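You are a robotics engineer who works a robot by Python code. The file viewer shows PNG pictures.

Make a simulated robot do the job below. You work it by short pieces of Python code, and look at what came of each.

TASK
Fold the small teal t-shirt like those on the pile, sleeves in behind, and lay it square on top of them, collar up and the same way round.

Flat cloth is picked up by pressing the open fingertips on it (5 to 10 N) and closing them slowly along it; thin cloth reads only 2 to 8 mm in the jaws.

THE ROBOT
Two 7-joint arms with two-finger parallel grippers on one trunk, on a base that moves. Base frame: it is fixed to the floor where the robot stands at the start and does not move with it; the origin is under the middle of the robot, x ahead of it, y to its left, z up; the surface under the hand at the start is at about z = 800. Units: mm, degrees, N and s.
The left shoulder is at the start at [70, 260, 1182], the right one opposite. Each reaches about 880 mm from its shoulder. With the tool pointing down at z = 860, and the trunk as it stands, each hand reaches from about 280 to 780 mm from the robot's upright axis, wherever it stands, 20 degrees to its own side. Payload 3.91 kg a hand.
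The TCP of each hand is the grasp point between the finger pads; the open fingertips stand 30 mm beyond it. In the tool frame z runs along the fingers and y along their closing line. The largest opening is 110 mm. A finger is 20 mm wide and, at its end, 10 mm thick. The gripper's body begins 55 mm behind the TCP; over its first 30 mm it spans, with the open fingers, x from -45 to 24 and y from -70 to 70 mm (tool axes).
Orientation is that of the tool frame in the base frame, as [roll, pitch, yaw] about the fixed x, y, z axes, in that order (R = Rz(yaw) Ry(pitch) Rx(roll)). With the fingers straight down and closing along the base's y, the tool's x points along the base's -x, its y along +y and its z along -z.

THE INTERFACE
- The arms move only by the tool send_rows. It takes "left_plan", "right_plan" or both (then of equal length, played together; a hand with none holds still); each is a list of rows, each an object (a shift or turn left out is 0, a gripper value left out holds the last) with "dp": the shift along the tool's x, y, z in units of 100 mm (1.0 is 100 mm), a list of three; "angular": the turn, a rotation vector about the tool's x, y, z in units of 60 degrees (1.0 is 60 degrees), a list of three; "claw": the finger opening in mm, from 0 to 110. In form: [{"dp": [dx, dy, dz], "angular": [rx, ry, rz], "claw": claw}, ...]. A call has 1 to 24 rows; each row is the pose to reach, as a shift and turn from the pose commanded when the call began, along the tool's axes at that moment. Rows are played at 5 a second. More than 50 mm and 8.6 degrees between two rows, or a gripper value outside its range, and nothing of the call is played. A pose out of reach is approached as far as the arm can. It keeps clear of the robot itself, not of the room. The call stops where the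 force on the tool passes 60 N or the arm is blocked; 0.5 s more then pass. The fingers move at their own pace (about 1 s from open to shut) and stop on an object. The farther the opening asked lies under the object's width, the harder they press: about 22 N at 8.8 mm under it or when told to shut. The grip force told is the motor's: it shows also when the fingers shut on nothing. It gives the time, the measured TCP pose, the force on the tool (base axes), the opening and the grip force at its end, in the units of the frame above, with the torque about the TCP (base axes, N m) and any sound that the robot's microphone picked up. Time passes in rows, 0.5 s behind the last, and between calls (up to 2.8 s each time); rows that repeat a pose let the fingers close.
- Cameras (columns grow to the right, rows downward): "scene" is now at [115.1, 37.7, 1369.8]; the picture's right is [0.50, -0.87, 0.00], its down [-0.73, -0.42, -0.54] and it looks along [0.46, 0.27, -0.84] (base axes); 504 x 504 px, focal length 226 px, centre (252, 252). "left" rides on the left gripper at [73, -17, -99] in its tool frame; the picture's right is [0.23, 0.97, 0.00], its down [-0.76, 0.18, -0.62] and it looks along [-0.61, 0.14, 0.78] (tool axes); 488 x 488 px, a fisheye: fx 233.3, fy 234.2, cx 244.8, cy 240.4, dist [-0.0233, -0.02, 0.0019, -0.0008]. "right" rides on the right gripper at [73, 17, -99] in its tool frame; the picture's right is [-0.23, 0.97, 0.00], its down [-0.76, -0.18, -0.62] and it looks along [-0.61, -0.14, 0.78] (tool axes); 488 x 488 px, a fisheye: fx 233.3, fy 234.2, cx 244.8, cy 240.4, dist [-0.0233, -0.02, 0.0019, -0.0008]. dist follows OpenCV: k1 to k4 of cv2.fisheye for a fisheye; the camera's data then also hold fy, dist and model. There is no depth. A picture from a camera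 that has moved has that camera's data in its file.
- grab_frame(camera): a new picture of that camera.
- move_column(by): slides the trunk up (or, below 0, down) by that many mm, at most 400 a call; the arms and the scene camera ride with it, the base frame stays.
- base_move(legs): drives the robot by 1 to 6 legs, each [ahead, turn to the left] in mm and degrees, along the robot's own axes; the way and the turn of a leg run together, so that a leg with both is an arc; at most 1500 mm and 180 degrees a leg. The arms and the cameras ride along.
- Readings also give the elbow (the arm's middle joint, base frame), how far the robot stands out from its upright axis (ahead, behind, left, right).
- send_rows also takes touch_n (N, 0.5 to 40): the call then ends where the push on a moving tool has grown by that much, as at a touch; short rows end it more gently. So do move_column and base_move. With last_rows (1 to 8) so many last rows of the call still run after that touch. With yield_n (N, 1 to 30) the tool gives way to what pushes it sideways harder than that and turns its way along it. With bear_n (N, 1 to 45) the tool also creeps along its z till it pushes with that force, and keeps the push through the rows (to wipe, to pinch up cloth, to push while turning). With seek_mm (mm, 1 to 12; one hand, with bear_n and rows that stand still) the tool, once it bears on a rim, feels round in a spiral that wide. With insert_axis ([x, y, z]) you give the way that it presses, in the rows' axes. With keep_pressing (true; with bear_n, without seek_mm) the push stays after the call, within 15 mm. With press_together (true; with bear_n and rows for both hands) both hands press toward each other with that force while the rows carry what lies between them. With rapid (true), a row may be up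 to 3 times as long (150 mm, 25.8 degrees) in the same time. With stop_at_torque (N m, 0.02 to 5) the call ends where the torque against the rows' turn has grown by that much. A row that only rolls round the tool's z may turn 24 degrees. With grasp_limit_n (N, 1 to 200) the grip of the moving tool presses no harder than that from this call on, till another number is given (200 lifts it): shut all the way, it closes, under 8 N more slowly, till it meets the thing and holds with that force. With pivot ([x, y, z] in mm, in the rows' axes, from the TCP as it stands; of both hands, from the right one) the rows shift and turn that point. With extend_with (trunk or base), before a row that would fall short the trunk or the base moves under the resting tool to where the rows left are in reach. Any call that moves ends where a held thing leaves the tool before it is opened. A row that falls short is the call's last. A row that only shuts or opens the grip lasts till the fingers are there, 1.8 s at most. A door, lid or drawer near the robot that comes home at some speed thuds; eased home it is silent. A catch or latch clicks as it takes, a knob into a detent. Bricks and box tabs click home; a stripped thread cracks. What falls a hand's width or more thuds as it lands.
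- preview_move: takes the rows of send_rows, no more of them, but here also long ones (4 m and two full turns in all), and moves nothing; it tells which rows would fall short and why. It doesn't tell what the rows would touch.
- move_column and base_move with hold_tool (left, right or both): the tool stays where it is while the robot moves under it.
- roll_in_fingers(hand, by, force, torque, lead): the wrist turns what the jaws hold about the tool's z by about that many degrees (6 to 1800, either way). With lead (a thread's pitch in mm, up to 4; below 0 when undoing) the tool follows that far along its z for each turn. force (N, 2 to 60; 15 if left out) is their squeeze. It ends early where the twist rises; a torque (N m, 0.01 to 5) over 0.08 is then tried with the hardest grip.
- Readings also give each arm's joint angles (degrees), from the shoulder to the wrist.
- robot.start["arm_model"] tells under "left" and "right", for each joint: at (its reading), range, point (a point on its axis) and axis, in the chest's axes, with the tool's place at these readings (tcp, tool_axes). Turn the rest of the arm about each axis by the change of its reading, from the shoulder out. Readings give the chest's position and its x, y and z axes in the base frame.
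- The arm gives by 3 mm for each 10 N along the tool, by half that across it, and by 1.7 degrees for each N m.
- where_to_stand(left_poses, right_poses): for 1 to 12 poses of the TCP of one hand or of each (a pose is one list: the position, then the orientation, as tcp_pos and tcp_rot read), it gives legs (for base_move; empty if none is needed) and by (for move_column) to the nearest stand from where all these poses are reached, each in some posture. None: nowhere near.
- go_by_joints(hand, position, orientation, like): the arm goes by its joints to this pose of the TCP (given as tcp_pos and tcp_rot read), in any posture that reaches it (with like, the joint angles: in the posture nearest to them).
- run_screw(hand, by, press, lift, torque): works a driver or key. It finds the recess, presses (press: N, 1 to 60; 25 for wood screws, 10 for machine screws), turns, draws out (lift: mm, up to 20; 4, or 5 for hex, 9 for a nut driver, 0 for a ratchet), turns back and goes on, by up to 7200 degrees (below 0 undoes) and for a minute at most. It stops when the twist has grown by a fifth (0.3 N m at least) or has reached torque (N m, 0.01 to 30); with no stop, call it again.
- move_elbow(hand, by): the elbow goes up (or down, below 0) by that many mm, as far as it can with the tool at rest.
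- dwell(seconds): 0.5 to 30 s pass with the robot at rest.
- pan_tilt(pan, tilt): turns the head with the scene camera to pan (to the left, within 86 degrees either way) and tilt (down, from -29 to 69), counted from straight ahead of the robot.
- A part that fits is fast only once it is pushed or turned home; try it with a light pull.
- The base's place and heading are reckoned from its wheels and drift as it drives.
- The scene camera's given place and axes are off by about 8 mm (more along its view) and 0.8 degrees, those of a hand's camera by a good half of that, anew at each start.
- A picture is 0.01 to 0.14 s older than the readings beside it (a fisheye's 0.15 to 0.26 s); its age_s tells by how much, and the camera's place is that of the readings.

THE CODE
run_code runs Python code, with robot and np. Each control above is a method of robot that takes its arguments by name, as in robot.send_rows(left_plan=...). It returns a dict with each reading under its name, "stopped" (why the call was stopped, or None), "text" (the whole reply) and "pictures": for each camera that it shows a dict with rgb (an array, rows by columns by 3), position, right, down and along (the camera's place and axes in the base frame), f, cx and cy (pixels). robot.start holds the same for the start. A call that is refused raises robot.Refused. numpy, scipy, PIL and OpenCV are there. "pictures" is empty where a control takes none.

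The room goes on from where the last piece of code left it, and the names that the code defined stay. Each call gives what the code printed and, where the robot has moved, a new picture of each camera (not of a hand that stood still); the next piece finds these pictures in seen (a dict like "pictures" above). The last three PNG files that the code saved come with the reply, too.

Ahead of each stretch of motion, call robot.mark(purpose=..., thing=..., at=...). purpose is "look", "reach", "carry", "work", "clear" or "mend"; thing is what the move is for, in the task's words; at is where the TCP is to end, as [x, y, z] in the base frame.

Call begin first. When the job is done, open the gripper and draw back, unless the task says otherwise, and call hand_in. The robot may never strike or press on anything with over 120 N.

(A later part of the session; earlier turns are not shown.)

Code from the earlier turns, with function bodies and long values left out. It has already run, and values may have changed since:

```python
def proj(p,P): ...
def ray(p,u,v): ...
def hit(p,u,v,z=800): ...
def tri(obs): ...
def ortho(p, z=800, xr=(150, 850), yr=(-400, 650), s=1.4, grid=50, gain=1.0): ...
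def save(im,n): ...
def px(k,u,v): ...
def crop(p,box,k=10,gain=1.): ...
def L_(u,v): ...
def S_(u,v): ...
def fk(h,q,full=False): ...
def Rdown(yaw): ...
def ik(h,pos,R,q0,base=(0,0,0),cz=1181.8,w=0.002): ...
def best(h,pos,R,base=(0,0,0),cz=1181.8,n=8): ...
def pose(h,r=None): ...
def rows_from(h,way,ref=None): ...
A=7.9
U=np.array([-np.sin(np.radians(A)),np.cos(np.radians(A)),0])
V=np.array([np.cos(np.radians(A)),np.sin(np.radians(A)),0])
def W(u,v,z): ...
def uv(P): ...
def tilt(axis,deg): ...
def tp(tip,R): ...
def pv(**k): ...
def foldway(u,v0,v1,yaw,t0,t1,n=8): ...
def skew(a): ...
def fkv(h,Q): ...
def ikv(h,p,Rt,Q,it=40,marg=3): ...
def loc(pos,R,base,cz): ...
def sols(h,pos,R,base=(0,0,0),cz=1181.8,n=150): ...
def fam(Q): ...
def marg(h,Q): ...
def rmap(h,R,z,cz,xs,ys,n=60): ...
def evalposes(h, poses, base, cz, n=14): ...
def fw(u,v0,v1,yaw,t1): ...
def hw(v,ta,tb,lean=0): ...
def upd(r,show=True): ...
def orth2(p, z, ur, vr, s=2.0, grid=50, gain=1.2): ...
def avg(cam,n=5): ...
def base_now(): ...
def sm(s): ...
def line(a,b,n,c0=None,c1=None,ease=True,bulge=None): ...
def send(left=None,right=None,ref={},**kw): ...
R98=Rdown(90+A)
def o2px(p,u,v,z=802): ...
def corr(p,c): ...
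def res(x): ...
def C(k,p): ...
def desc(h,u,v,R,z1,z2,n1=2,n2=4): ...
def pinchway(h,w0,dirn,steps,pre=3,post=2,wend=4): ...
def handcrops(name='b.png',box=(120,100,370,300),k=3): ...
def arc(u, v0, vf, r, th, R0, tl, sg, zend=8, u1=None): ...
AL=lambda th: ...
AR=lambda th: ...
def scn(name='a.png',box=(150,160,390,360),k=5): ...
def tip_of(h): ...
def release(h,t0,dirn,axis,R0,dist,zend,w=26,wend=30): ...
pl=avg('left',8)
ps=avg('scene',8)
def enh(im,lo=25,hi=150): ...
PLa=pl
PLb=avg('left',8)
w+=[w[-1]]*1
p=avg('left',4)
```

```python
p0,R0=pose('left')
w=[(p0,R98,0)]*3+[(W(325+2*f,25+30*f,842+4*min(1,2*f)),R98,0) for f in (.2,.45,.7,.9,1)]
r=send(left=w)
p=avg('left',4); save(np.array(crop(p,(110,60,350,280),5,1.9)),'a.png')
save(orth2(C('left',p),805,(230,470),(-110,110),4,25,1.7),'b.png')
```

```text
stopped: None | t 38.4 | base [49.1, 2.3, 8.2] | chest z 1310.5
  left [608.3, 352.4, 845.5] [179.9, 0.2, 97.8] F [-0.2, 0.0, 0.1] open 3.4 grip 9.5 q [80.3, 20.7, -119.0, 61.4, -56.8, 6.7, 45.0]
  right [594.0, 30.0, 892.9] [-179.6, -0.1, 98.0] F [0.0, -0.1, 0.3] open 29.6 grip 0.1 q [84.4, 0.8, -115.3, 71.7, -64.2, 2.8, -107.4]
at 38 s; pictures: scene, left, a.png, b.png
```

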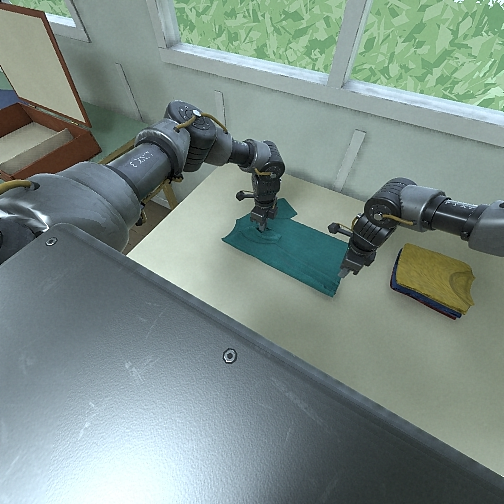

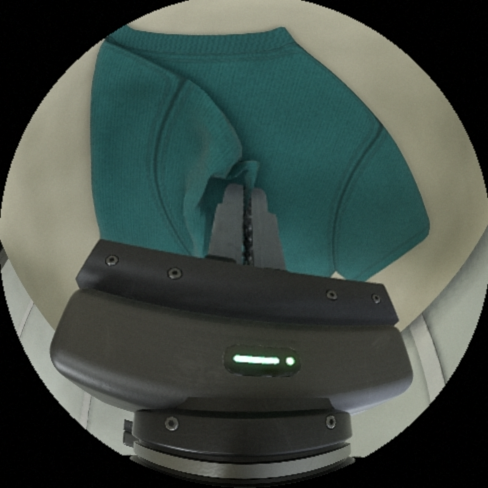

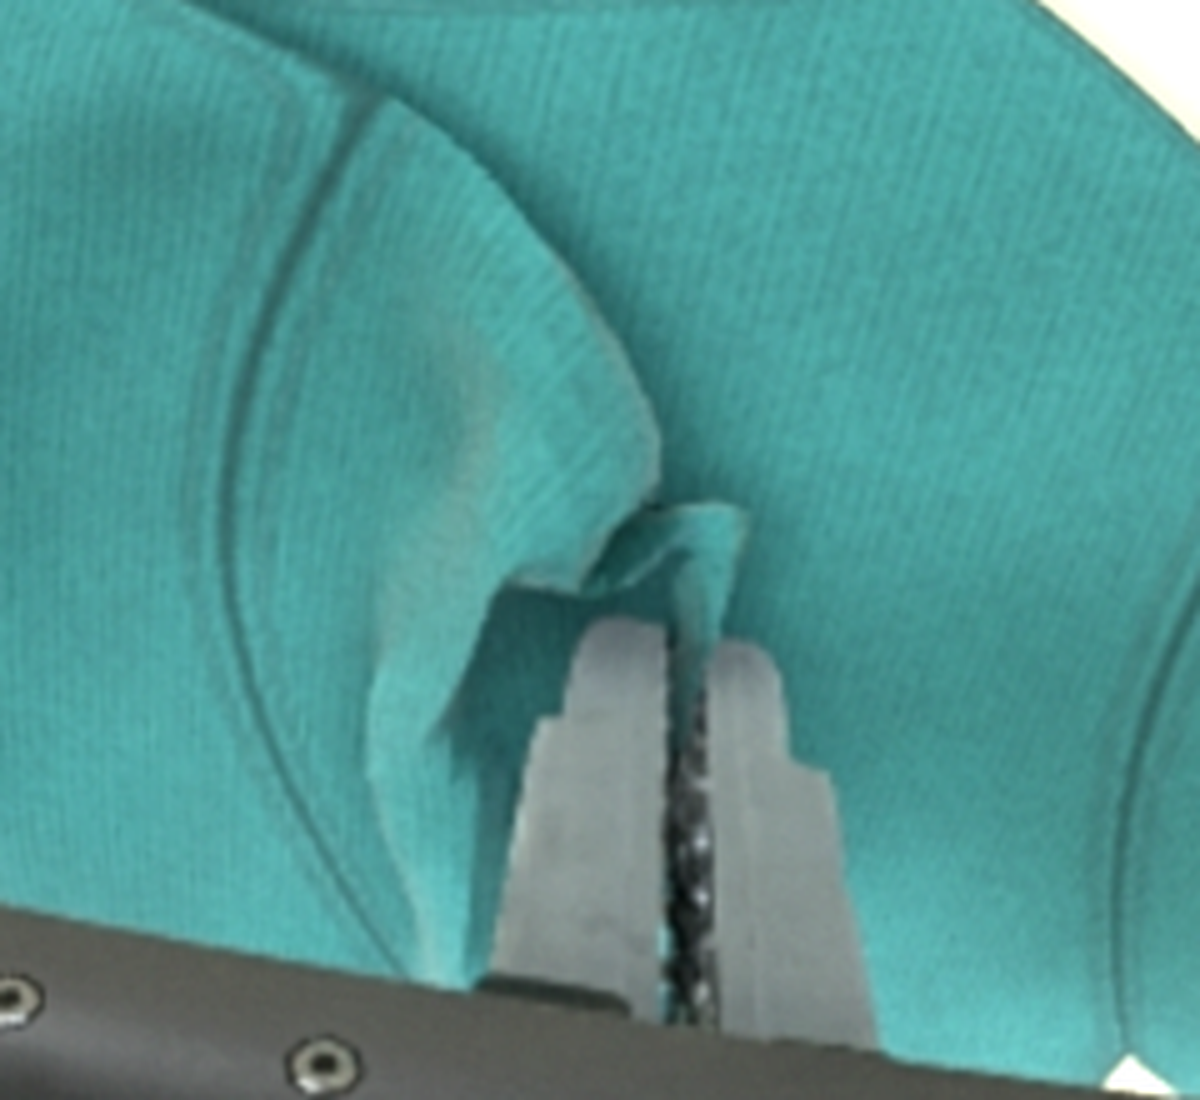

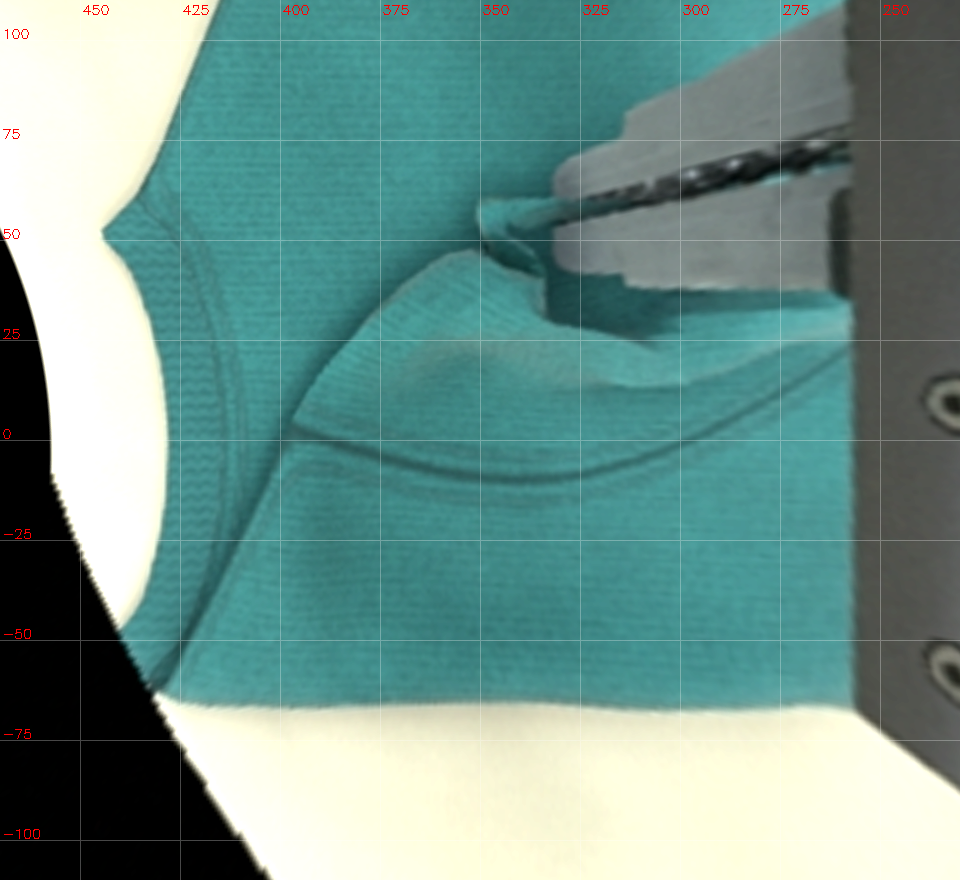

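```python
w=[(W(327,v,z),R98,0) for v,z in [(52,854),(44,866),(33,876),(22,880),(12,876),(6,866),(4,854),(4,846),(4,843)]]
robot.mark(purpose='mend',thing='near side fold of the teal t-shirt',at=w[-1][0].round().tolist())
r=send(left=w)
p=avg('left',4); pr=avg('right',3)
save(np.hstack([orth2(C('left',p),805,(220,480),(-130,130),2.9,25,1.6),orth2(C('right',pr),805,(-40,220),(-130,130),2.9,25,1.6)]),'b.png')
scn()
```

```text
stopped: None | t 40.7 | base [49.1, 2.3, 8.2] | chest z 1312.2
  left [558.1, 344.9, 843.4] [-179.9, -0.2, 97.9] F [0.0, -0.1, 1.7] open 3.4 grip 9.5 q [80.3, 26.5, -117.8, 77.0, -57.0, -1.7, 52.1]
  right [593.7, 30.1, 892.9] [-179.6, -0.1, 98.0] F [0.1, 0.0, 0.2] open 29.6 grip 0.1 q [84.2, 0.8, -115.4, 71.4, -64.0, 2.7, -107.5]
at 41 s; pictures: scene, left, b.png, a.png
```

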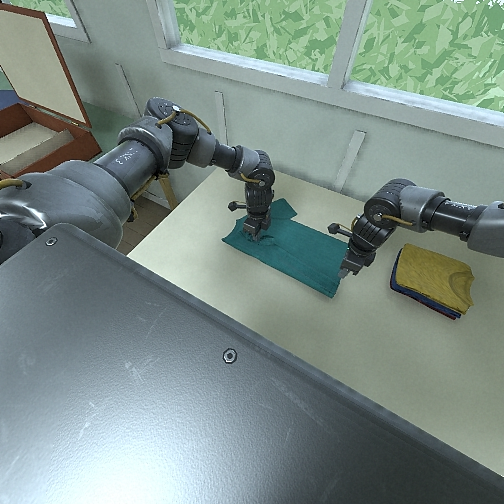

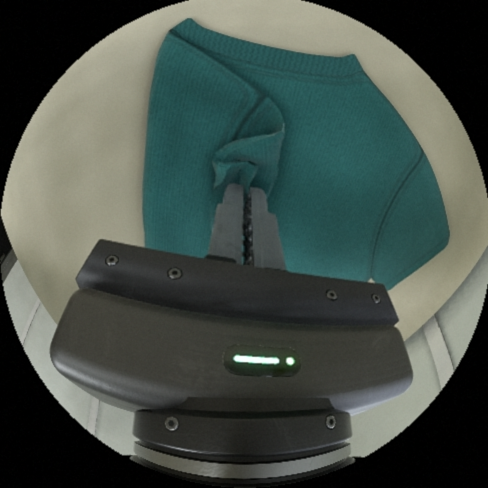

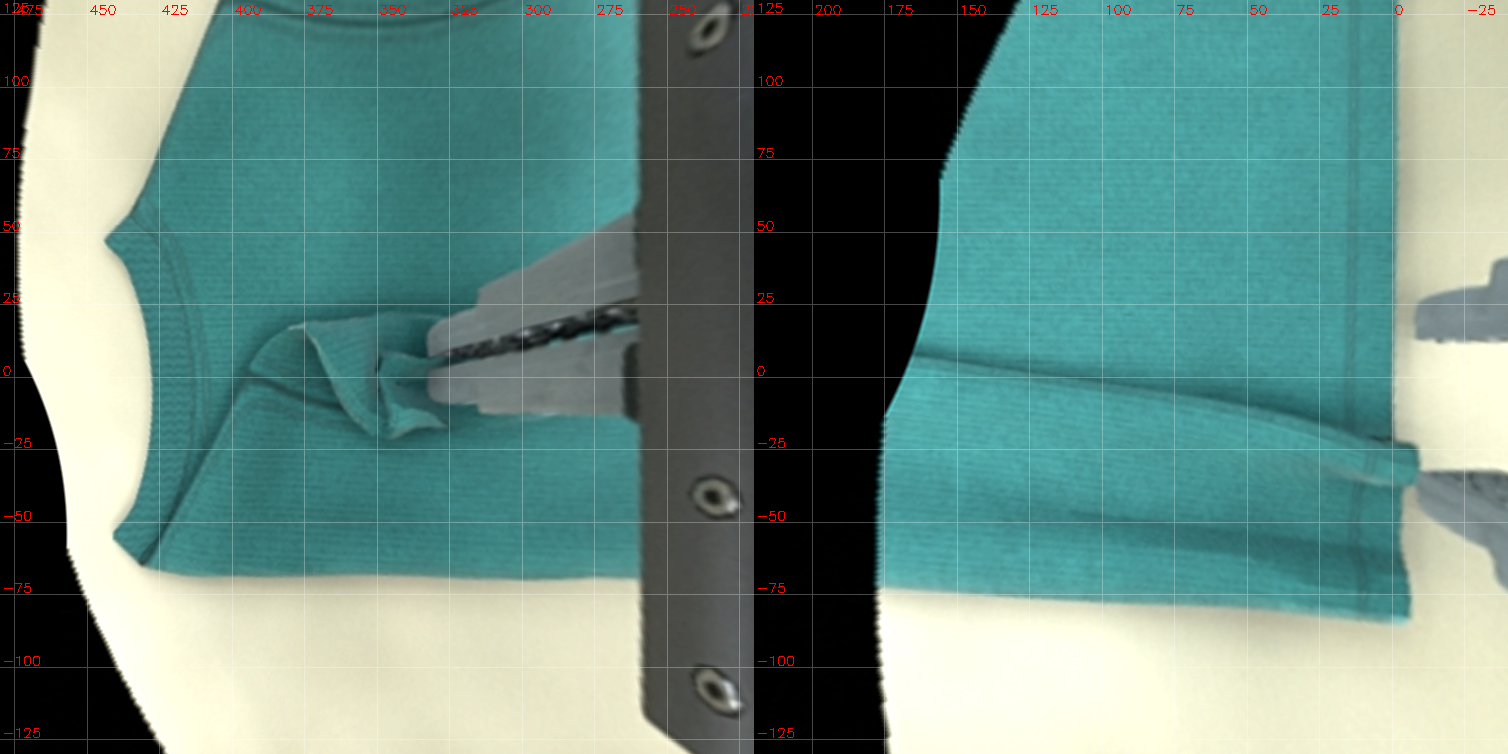

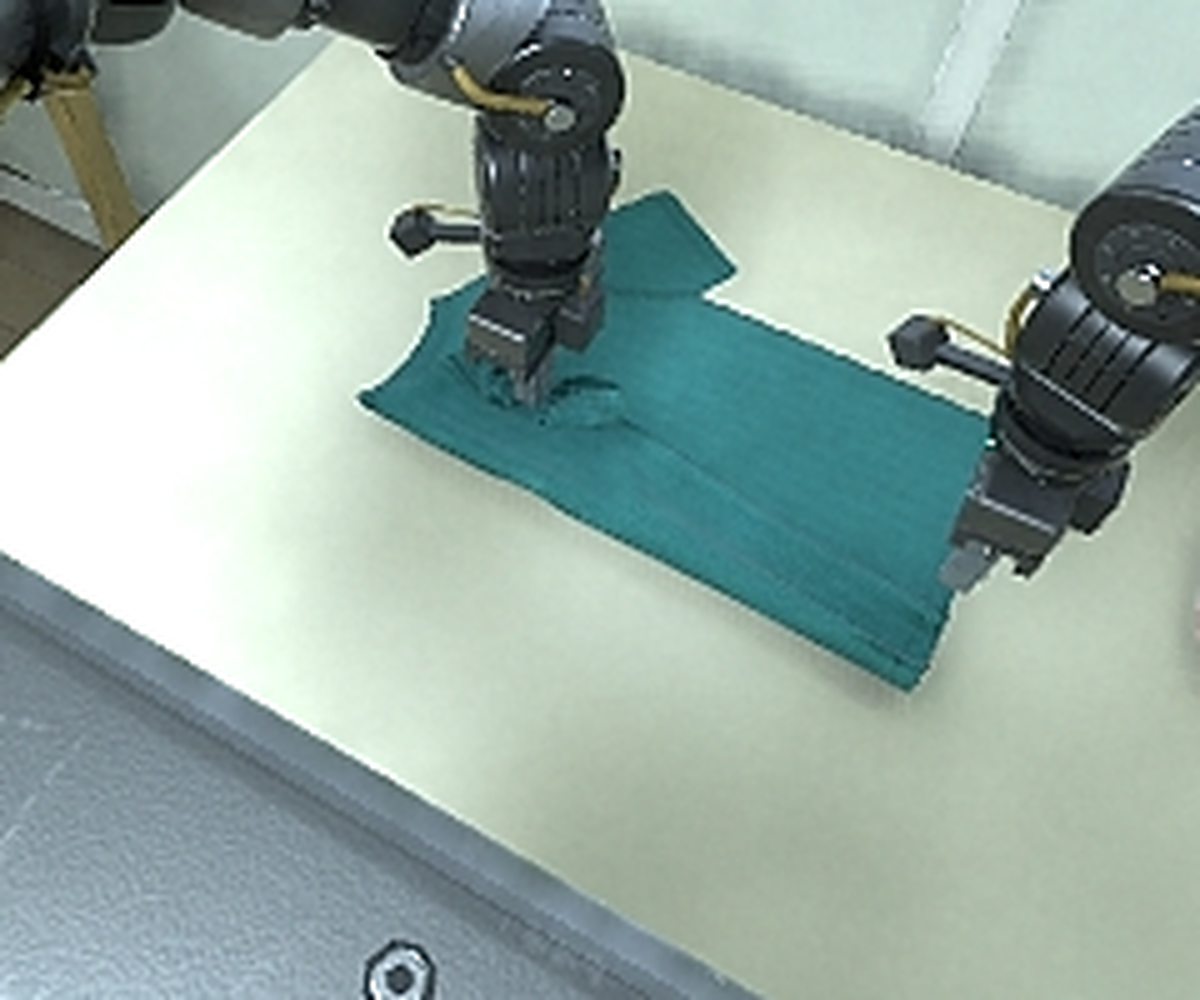

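```python
w=[(W(329,v,z+30),R98,0) for v,z in [(0,826),(-10,848),(-26,872),(-48,890),(-74,903),(-98,908),(-118,906),(-130,902)]]
pv(left=w)
r=send(left=w)
p=avg('left',4); pr=avg('right',3)
save(np.hstack([orth2(C('left',p),803,(220,480),(-180,80),2.9,25,1.6),orth2(C('right',pr),805,(-40,220),(-180,80),2.9,25,1.6)]),'b.png')
scn()
```

```text
every row is in reach
stopped: None | t 42.8 | base [49.1, 2.3, 8.2] | chest z 1313.8
  left [424.8, 329.5, 931.6] [179.8, 0.2, 97.9] F [-0.1, 0.3, 0.0] open 3.4 grip 9.6 q [88.6, 39.9, -115.7, 119.3, -66.6, -13.8, 76.6]
  right [593.5, 30.1, 892.6] [-179.6, -0.1, 98.0] F [-0.1, -0.2, 0.1] open 29.6 grip 0.1 q [84.0, 0.7, -115.5, 71.2, -63.9, 2.7, -107.6]
at 43 s; pictures: scene, left, b.png, a.png
```

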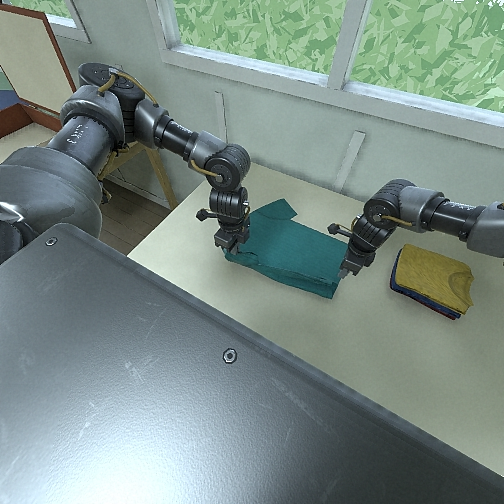

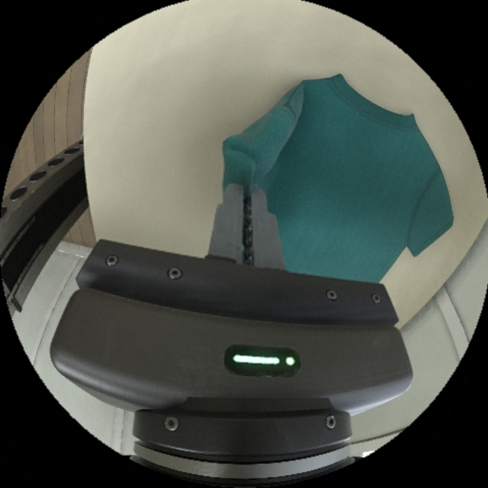

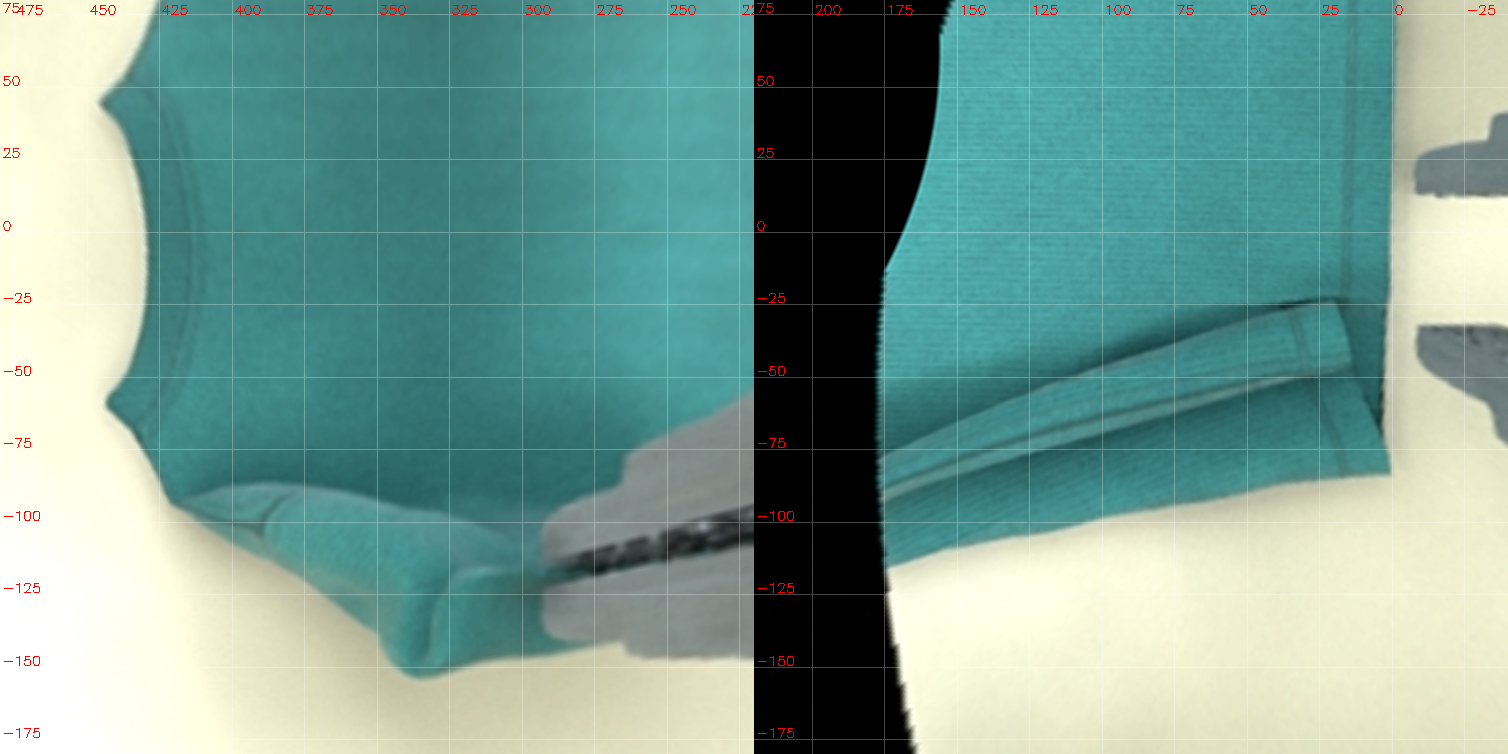

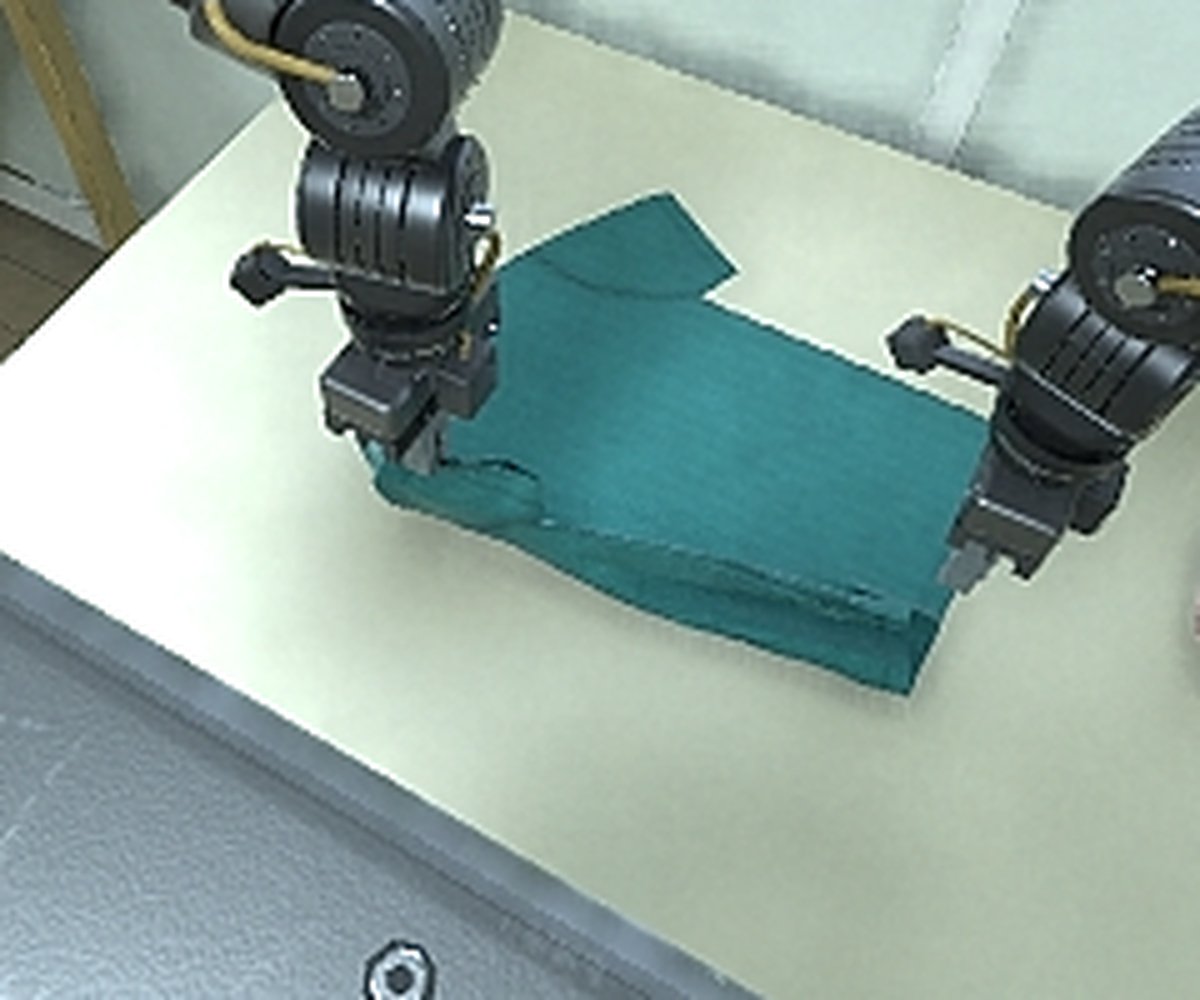

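```python
w=[]
for t in (82,96,110,124,138,150,161,170,175):
    a=np.radians(t); k=1-.08*np.sin(2*a)**2*(t>90); s=(t-72)/108
    R=tilt(U,12*s)@R98
    w.append((tp(W(329-4*s,-104-101*k*np.cos(a),803+2*s+102*k*np.sin(a)),R),R,0))
robot.mark(purpose='mend',thing='near side fold of the teal t-shirt',at=w[-1][0].round().tolist())
r=send(left=w)
p=avg('left',4); pr=avg('right',3)
save(np.hstack([orth2(C('left',p),806,(220,480),(-150,110),2.9,25,1.6),orth2(C('right',pr),806,(-40,220),(-150,110),2.9,25,1.6)]),'b.png')
scn(); print(uv(tip_of('left')),tip_of('left'))
```

```text
stopped: None | t 45.5 | base [49.1, 2.3, 8.2] | chest z 1313.7
  left [556.8, 343.5, 842.5] [-168.4, 0.0, 97.9] F [-0.1, 0.2, -0.1] open 3.4 grip 9.2 q [79.1, 19.7, -118.9, 61.5, -64.7, 13.8, 44.7]
  right [594.0, 30.1, 892.9] [-179.6, -0.1, 98.0] F [0.2, -0.3, -0.1] open 29.6 grip 0.1 q [84.1, 0.7, -115.5, 71.2, -63.9, 2.7, -107.6]
[325.23946174  -3.50597089] [550.82491249 342.67088809 813.11274251]
at 46 s; pictures: scene, left, b.png, a.png
```

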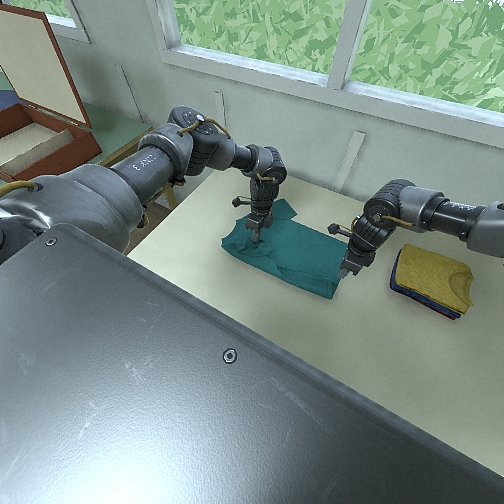

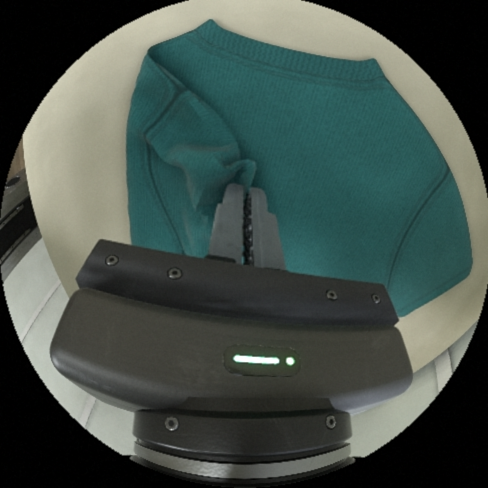

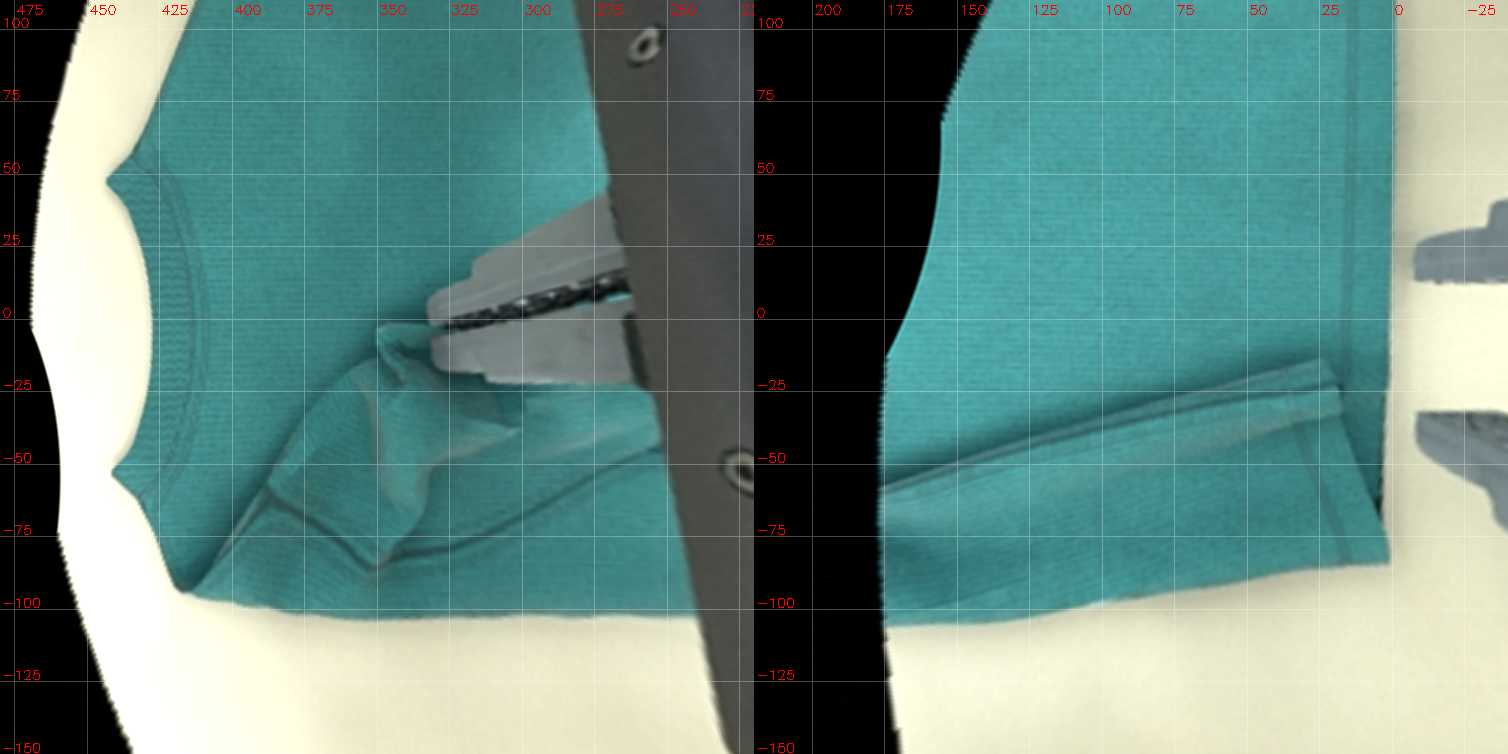

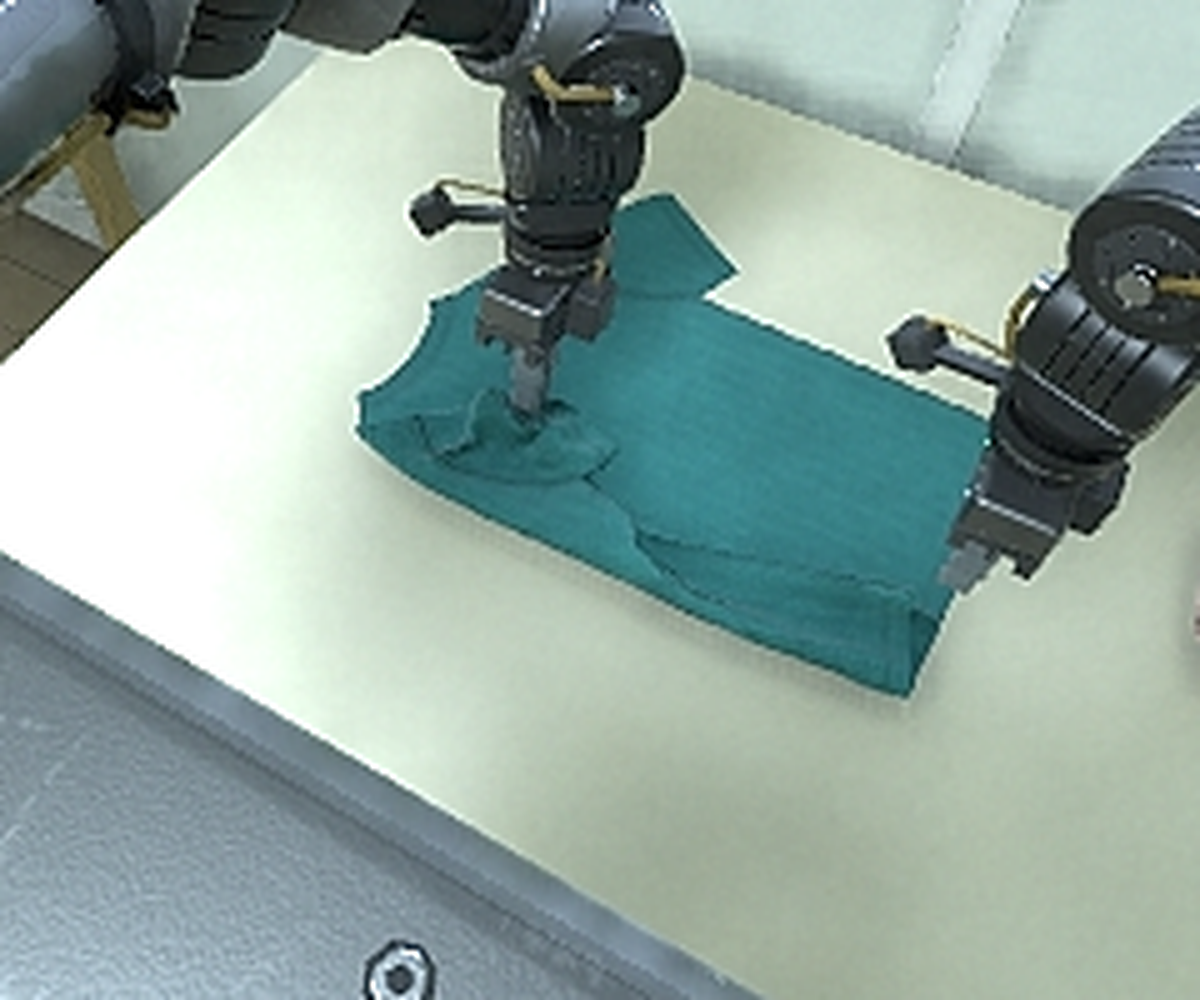

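```python
PRa=avg('right',5)
R114=Rdown(90+A+16)
robot.mark(purpose='mend',thing='near hem corner of the teal t-shirt',at=W(34,-25,835).round().tolist())
r=send(right=line(pose('right'),(W(34,-25,856),R114),5,30,30))
PRb=avg('right',5)
save(np.hstack([orth2(C('right',PRa),806,(-30,130),(-110,50),4.7,25,1.7),orth2(C('right',PRb),806,(-30,130),(-110,50),4.7,25,1.7)]),'b.png')
save(enh(crop(PRb,(140,70,340,270),5),30,125),'a.png')
print(uv(PRa['position']),PRa['position'][2],uv(PRb['position']),PRb['position'][2])
```

```text
stopped: None | t 47.0 | base [49.1, 2.3, 8.2] | chest z 1313.7
  left [556.8, 343.5, 842.8] [-168.4, -0.1, 98.0] F [0.1, 0.1, -0.1] open 3.4 grip 9.8 q [79.2, 19.7, -118.9, 61.7, -64.7, 13.8, 44.8]
  right [569.4, 51.0, 855.5] [179.8, 0.1, 113.8] F [0.1, -0.5, -0.1] open 29.6 grip 0.0 q [81.2, -3.5, -120.1, 70.0, -59.3, 1.1, -119.5]
[81.88809807 15.19932219] 990.9 [108.16102076 -27.89863058] 953.5
at 47 s; pictures: scene, right, b.png, a.png
```

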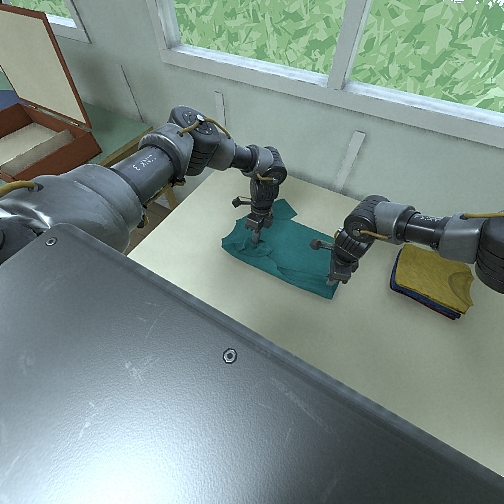

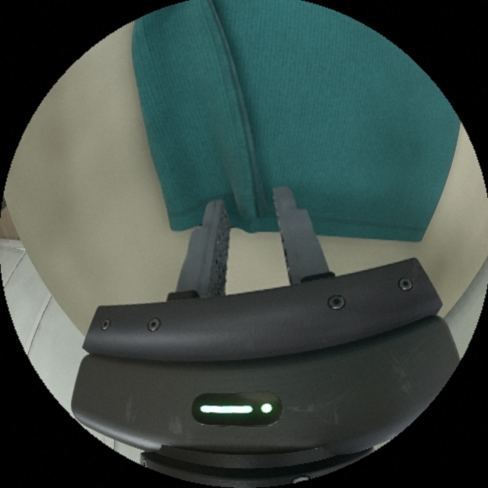

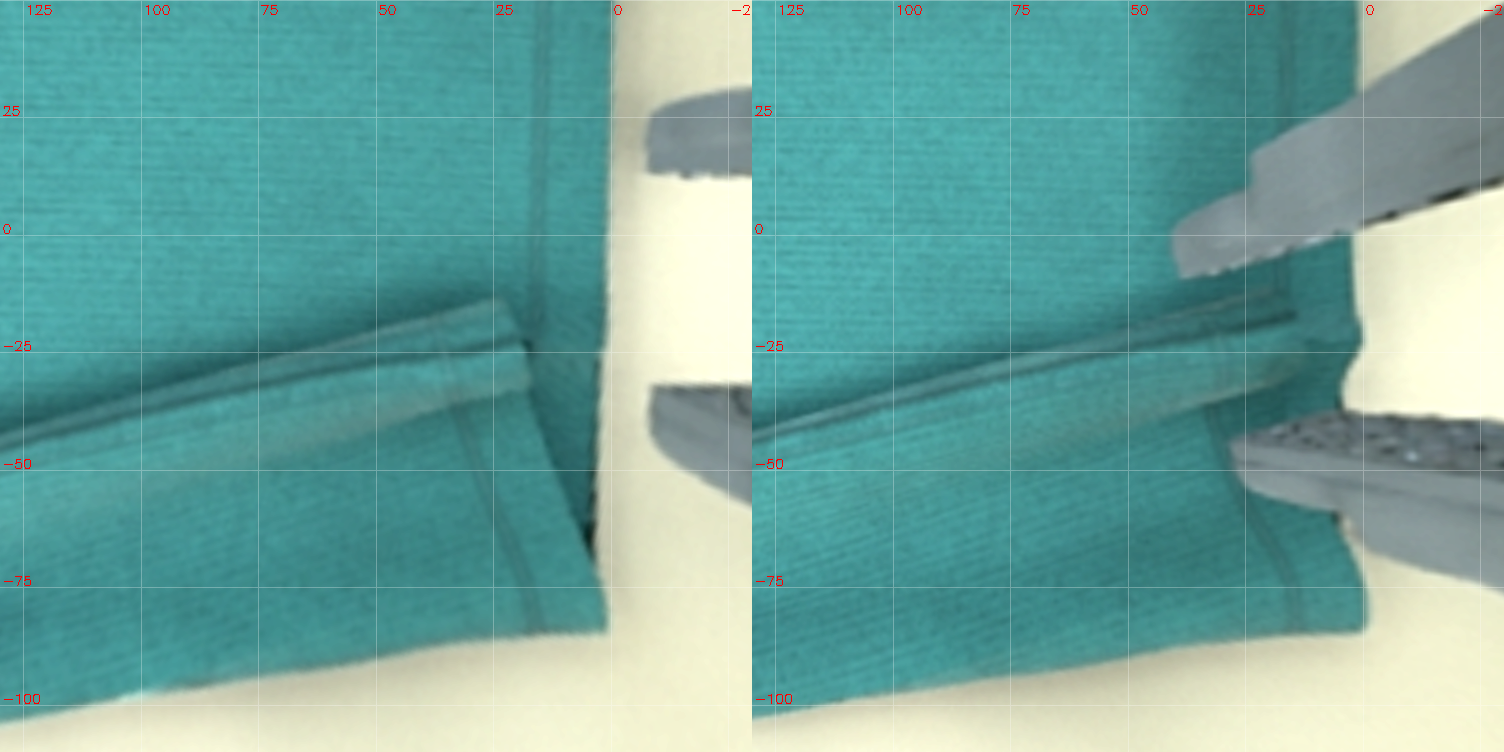

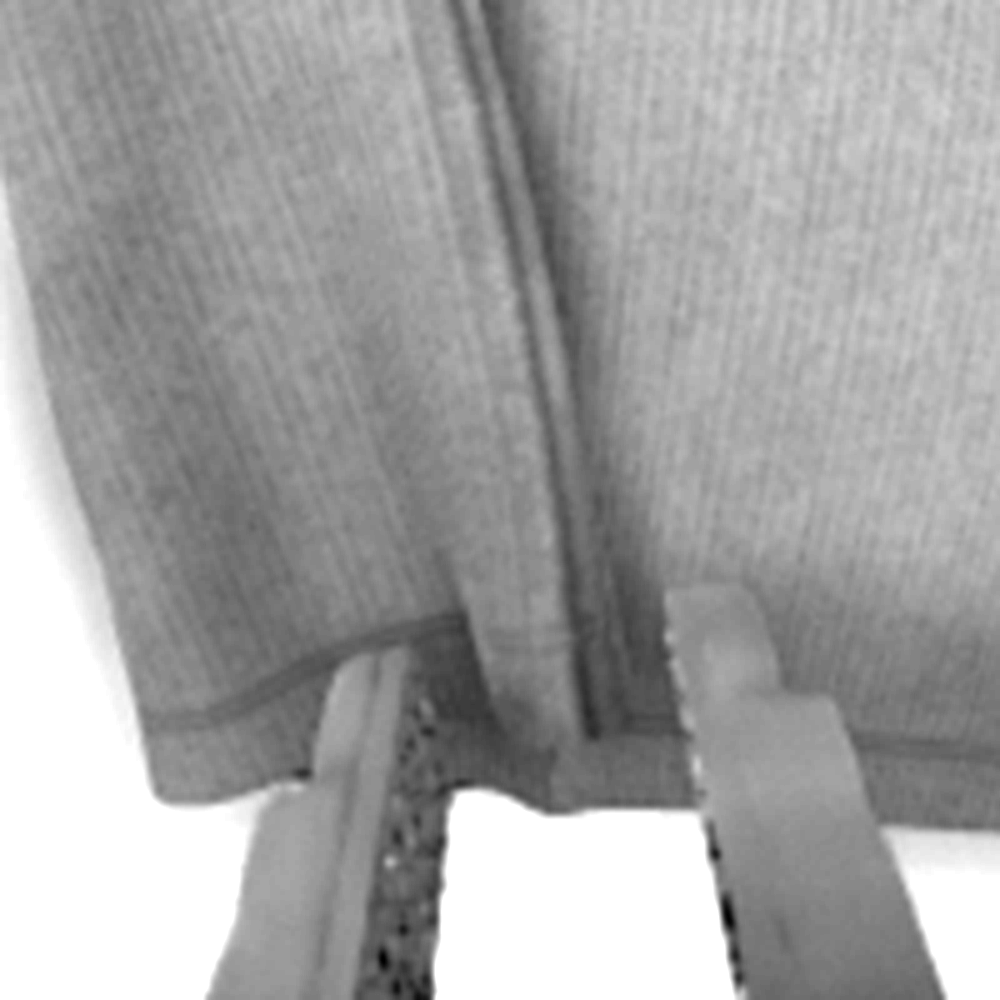

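```python
w=[(W(34,-23,849),R114,30),(W(34,-22,842),R114,30),(W(34,-22,842),R114,22),(W(34,-22,842),R114,13),(W(34,-22,842),R114,4),(W(34,-22,842),R114,4),(W(34,-22,842),R114,4)]
wr=w+[(W(34-23*f,-22-3*f,842+6*min(1,2*f)),Rdown(90+A+16*(1-f)),4) for f in (.2,.45,.7,.9,1)]
p0,R0=pose('left')
wl=[(p0,R0,0)]*len(w)+[(p0+f*(12*V+5*U)+[0,0,3*np.sin(np.pi*f)],R0,0) for f in (.2,.45,.7,.9,1)]
r=send(wl,wr)
def two(z=806,vr=(-150,110)):
    p=avg('left',3); pr=avg('right',3)
    save(np.hstack([orth2(C('left',p),z,(220,480),vr,2.9,25,1.6),orth2(C('right',pr),z,(-40,220),vr,2.9,25,1.6)]),'b.png')
two(); scn()
```

```text
stopped: None | t 51.2 | base [49.1, 2.3, 8.2] | chest z 1313.7
  left [567.9, 350.9, 842.9] [-168.4, -0.1, 98.0] F [-0.1, 0.0, -0.3] open 3.4 grip 9.2 q [79.1, 18.2, -120.0, 56.8, -64.8, 16.3, 42.0]
  right [572.9, 28.5, 848.7] [179.9, -0.1, 98.0] F [0.2, -0.1, 0.0] open 3.7 grip 0.8 q [79.3, 0.5, -117.0, 71.5, -60.9, -2.0, -107.0]
at 51 s; pictures: scene, right, left, b.png, a.png
```

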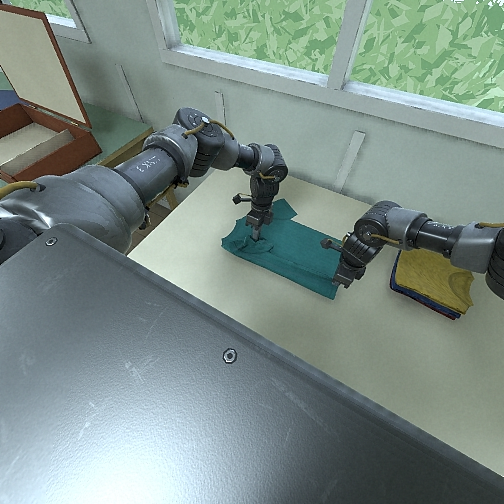

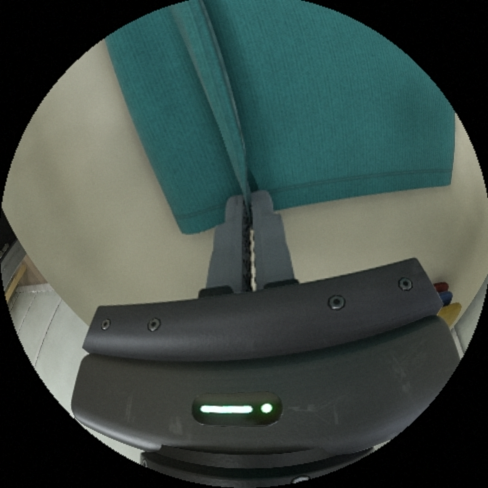

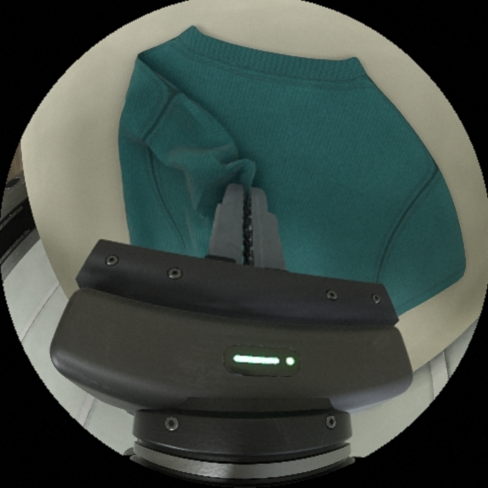

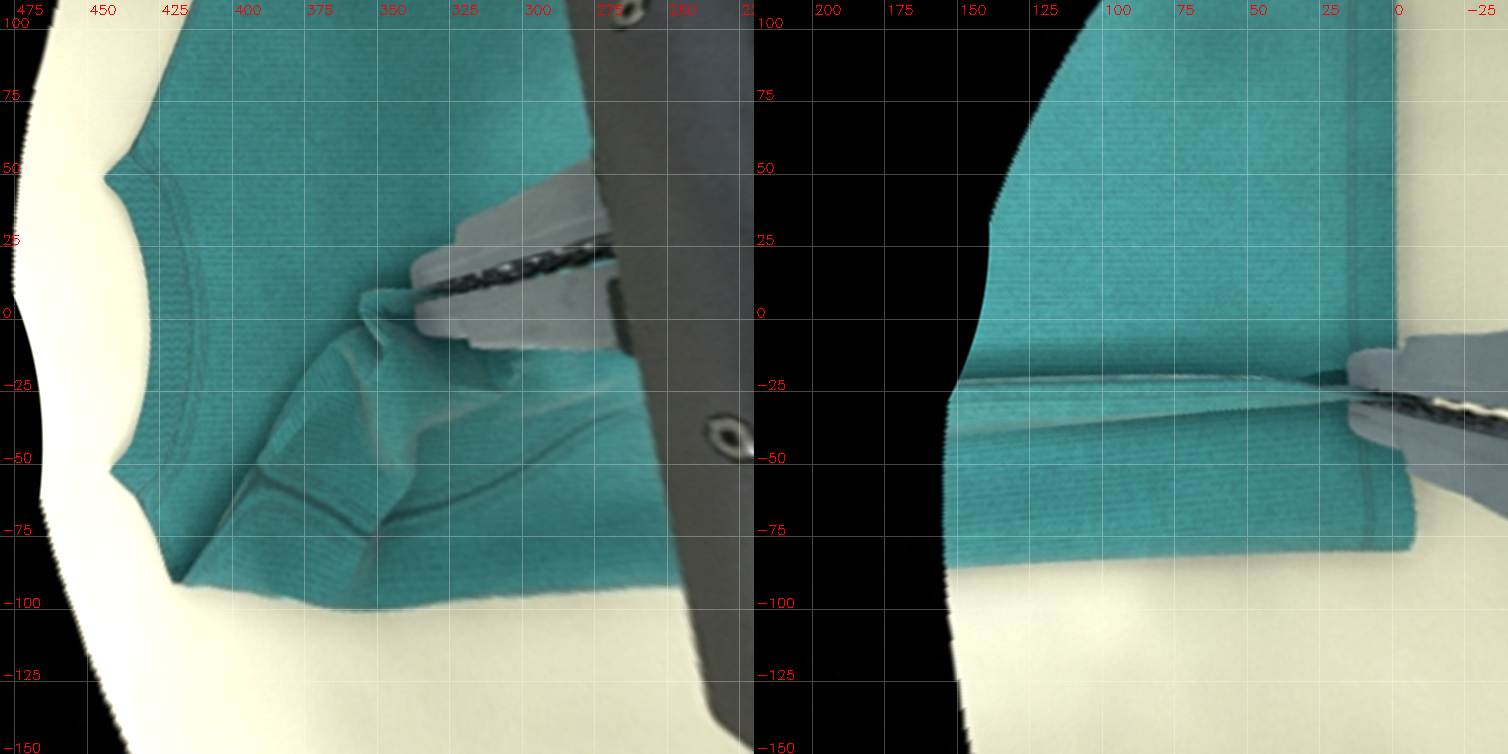

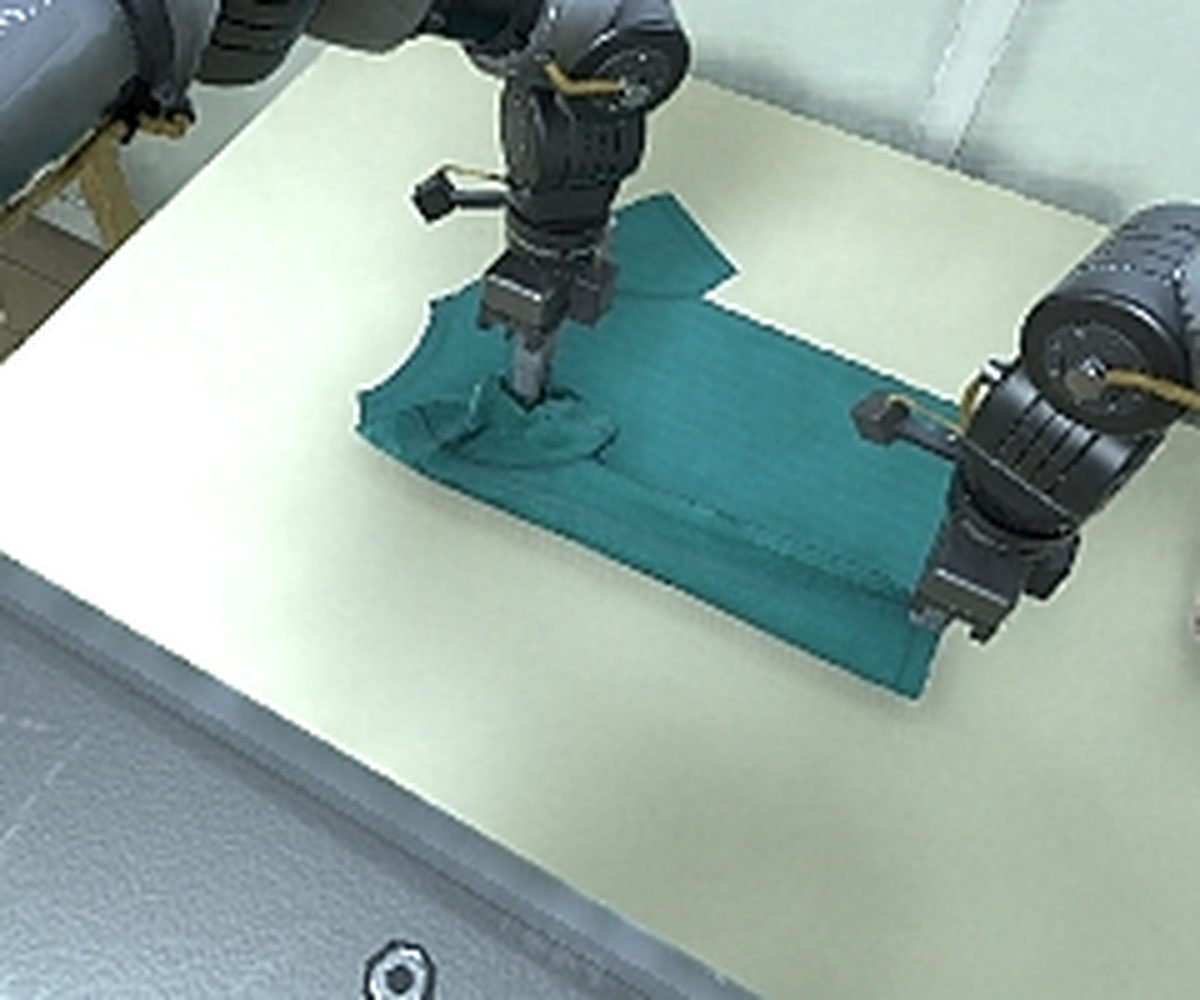

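```python
def rel2(h,t0,dirn,axis,R0,zlow,sweep,dist,zend,w=24,wend=26):
    t=tip_of(h); t[2]=zlow; d=np.array(dirn); out=[]
    seq=[(0,0,1,None),(2,1,1,12),(7,1.5,.9,w),(10,1,.7,w),(10+sweep*.3,0,.5,w),(10+sweep*.65,0,.3,w),(10+sweep,2,.15,w),(10+sweep+(dist-10-sweep)*.45,.3*zend,.05,wend),(10+sweep+(dist-10-sweep)*.8,.72*zend,0,wend),(dist,zend,0,wend)]
    for s,dz,ft,c in seq:
        Rr=tilt(axis,t0*ft)@R0; out.append((tp(t+d*s+[0,0,dz],Rr),Rr,c))
    return out
wl=rel2('left',12,V,U,R98,811,38,75,52); wr=rel2('right',0,V,U,R98,813,10,28,48)
robot.mark(purpose='clear',thing='near side of the teal t-shirt',at=wl[-1][0].round().tolist())
r=send(wl,wr,grasp_limit_n=200)
two(); scn()
```

```text
stopped: None | t 53.7 | base [49.1, 2.3, 8.2] | chest z 1310.4
  left [636.4, 360.0, 893.1] [179.8, -0.1, 97.9] F [0.1, 0.5, 0.1] open 24.3 grip 0.1 q [85.2, 18.8, -120.0, 57.3, -60.3, 12.2, 42.9]
  right [600.3, 32.5, 890.2] [-179.9, -0.2, 97.8] F [-0.2, -0.4, -0.2] open 26.7 grip 0.2 q [84.0, 0.2, -115.4, 69.4, -64.0, 3.1, -108.5]
at 54 s; pictures: scene, right, left, b.png, a.png
```

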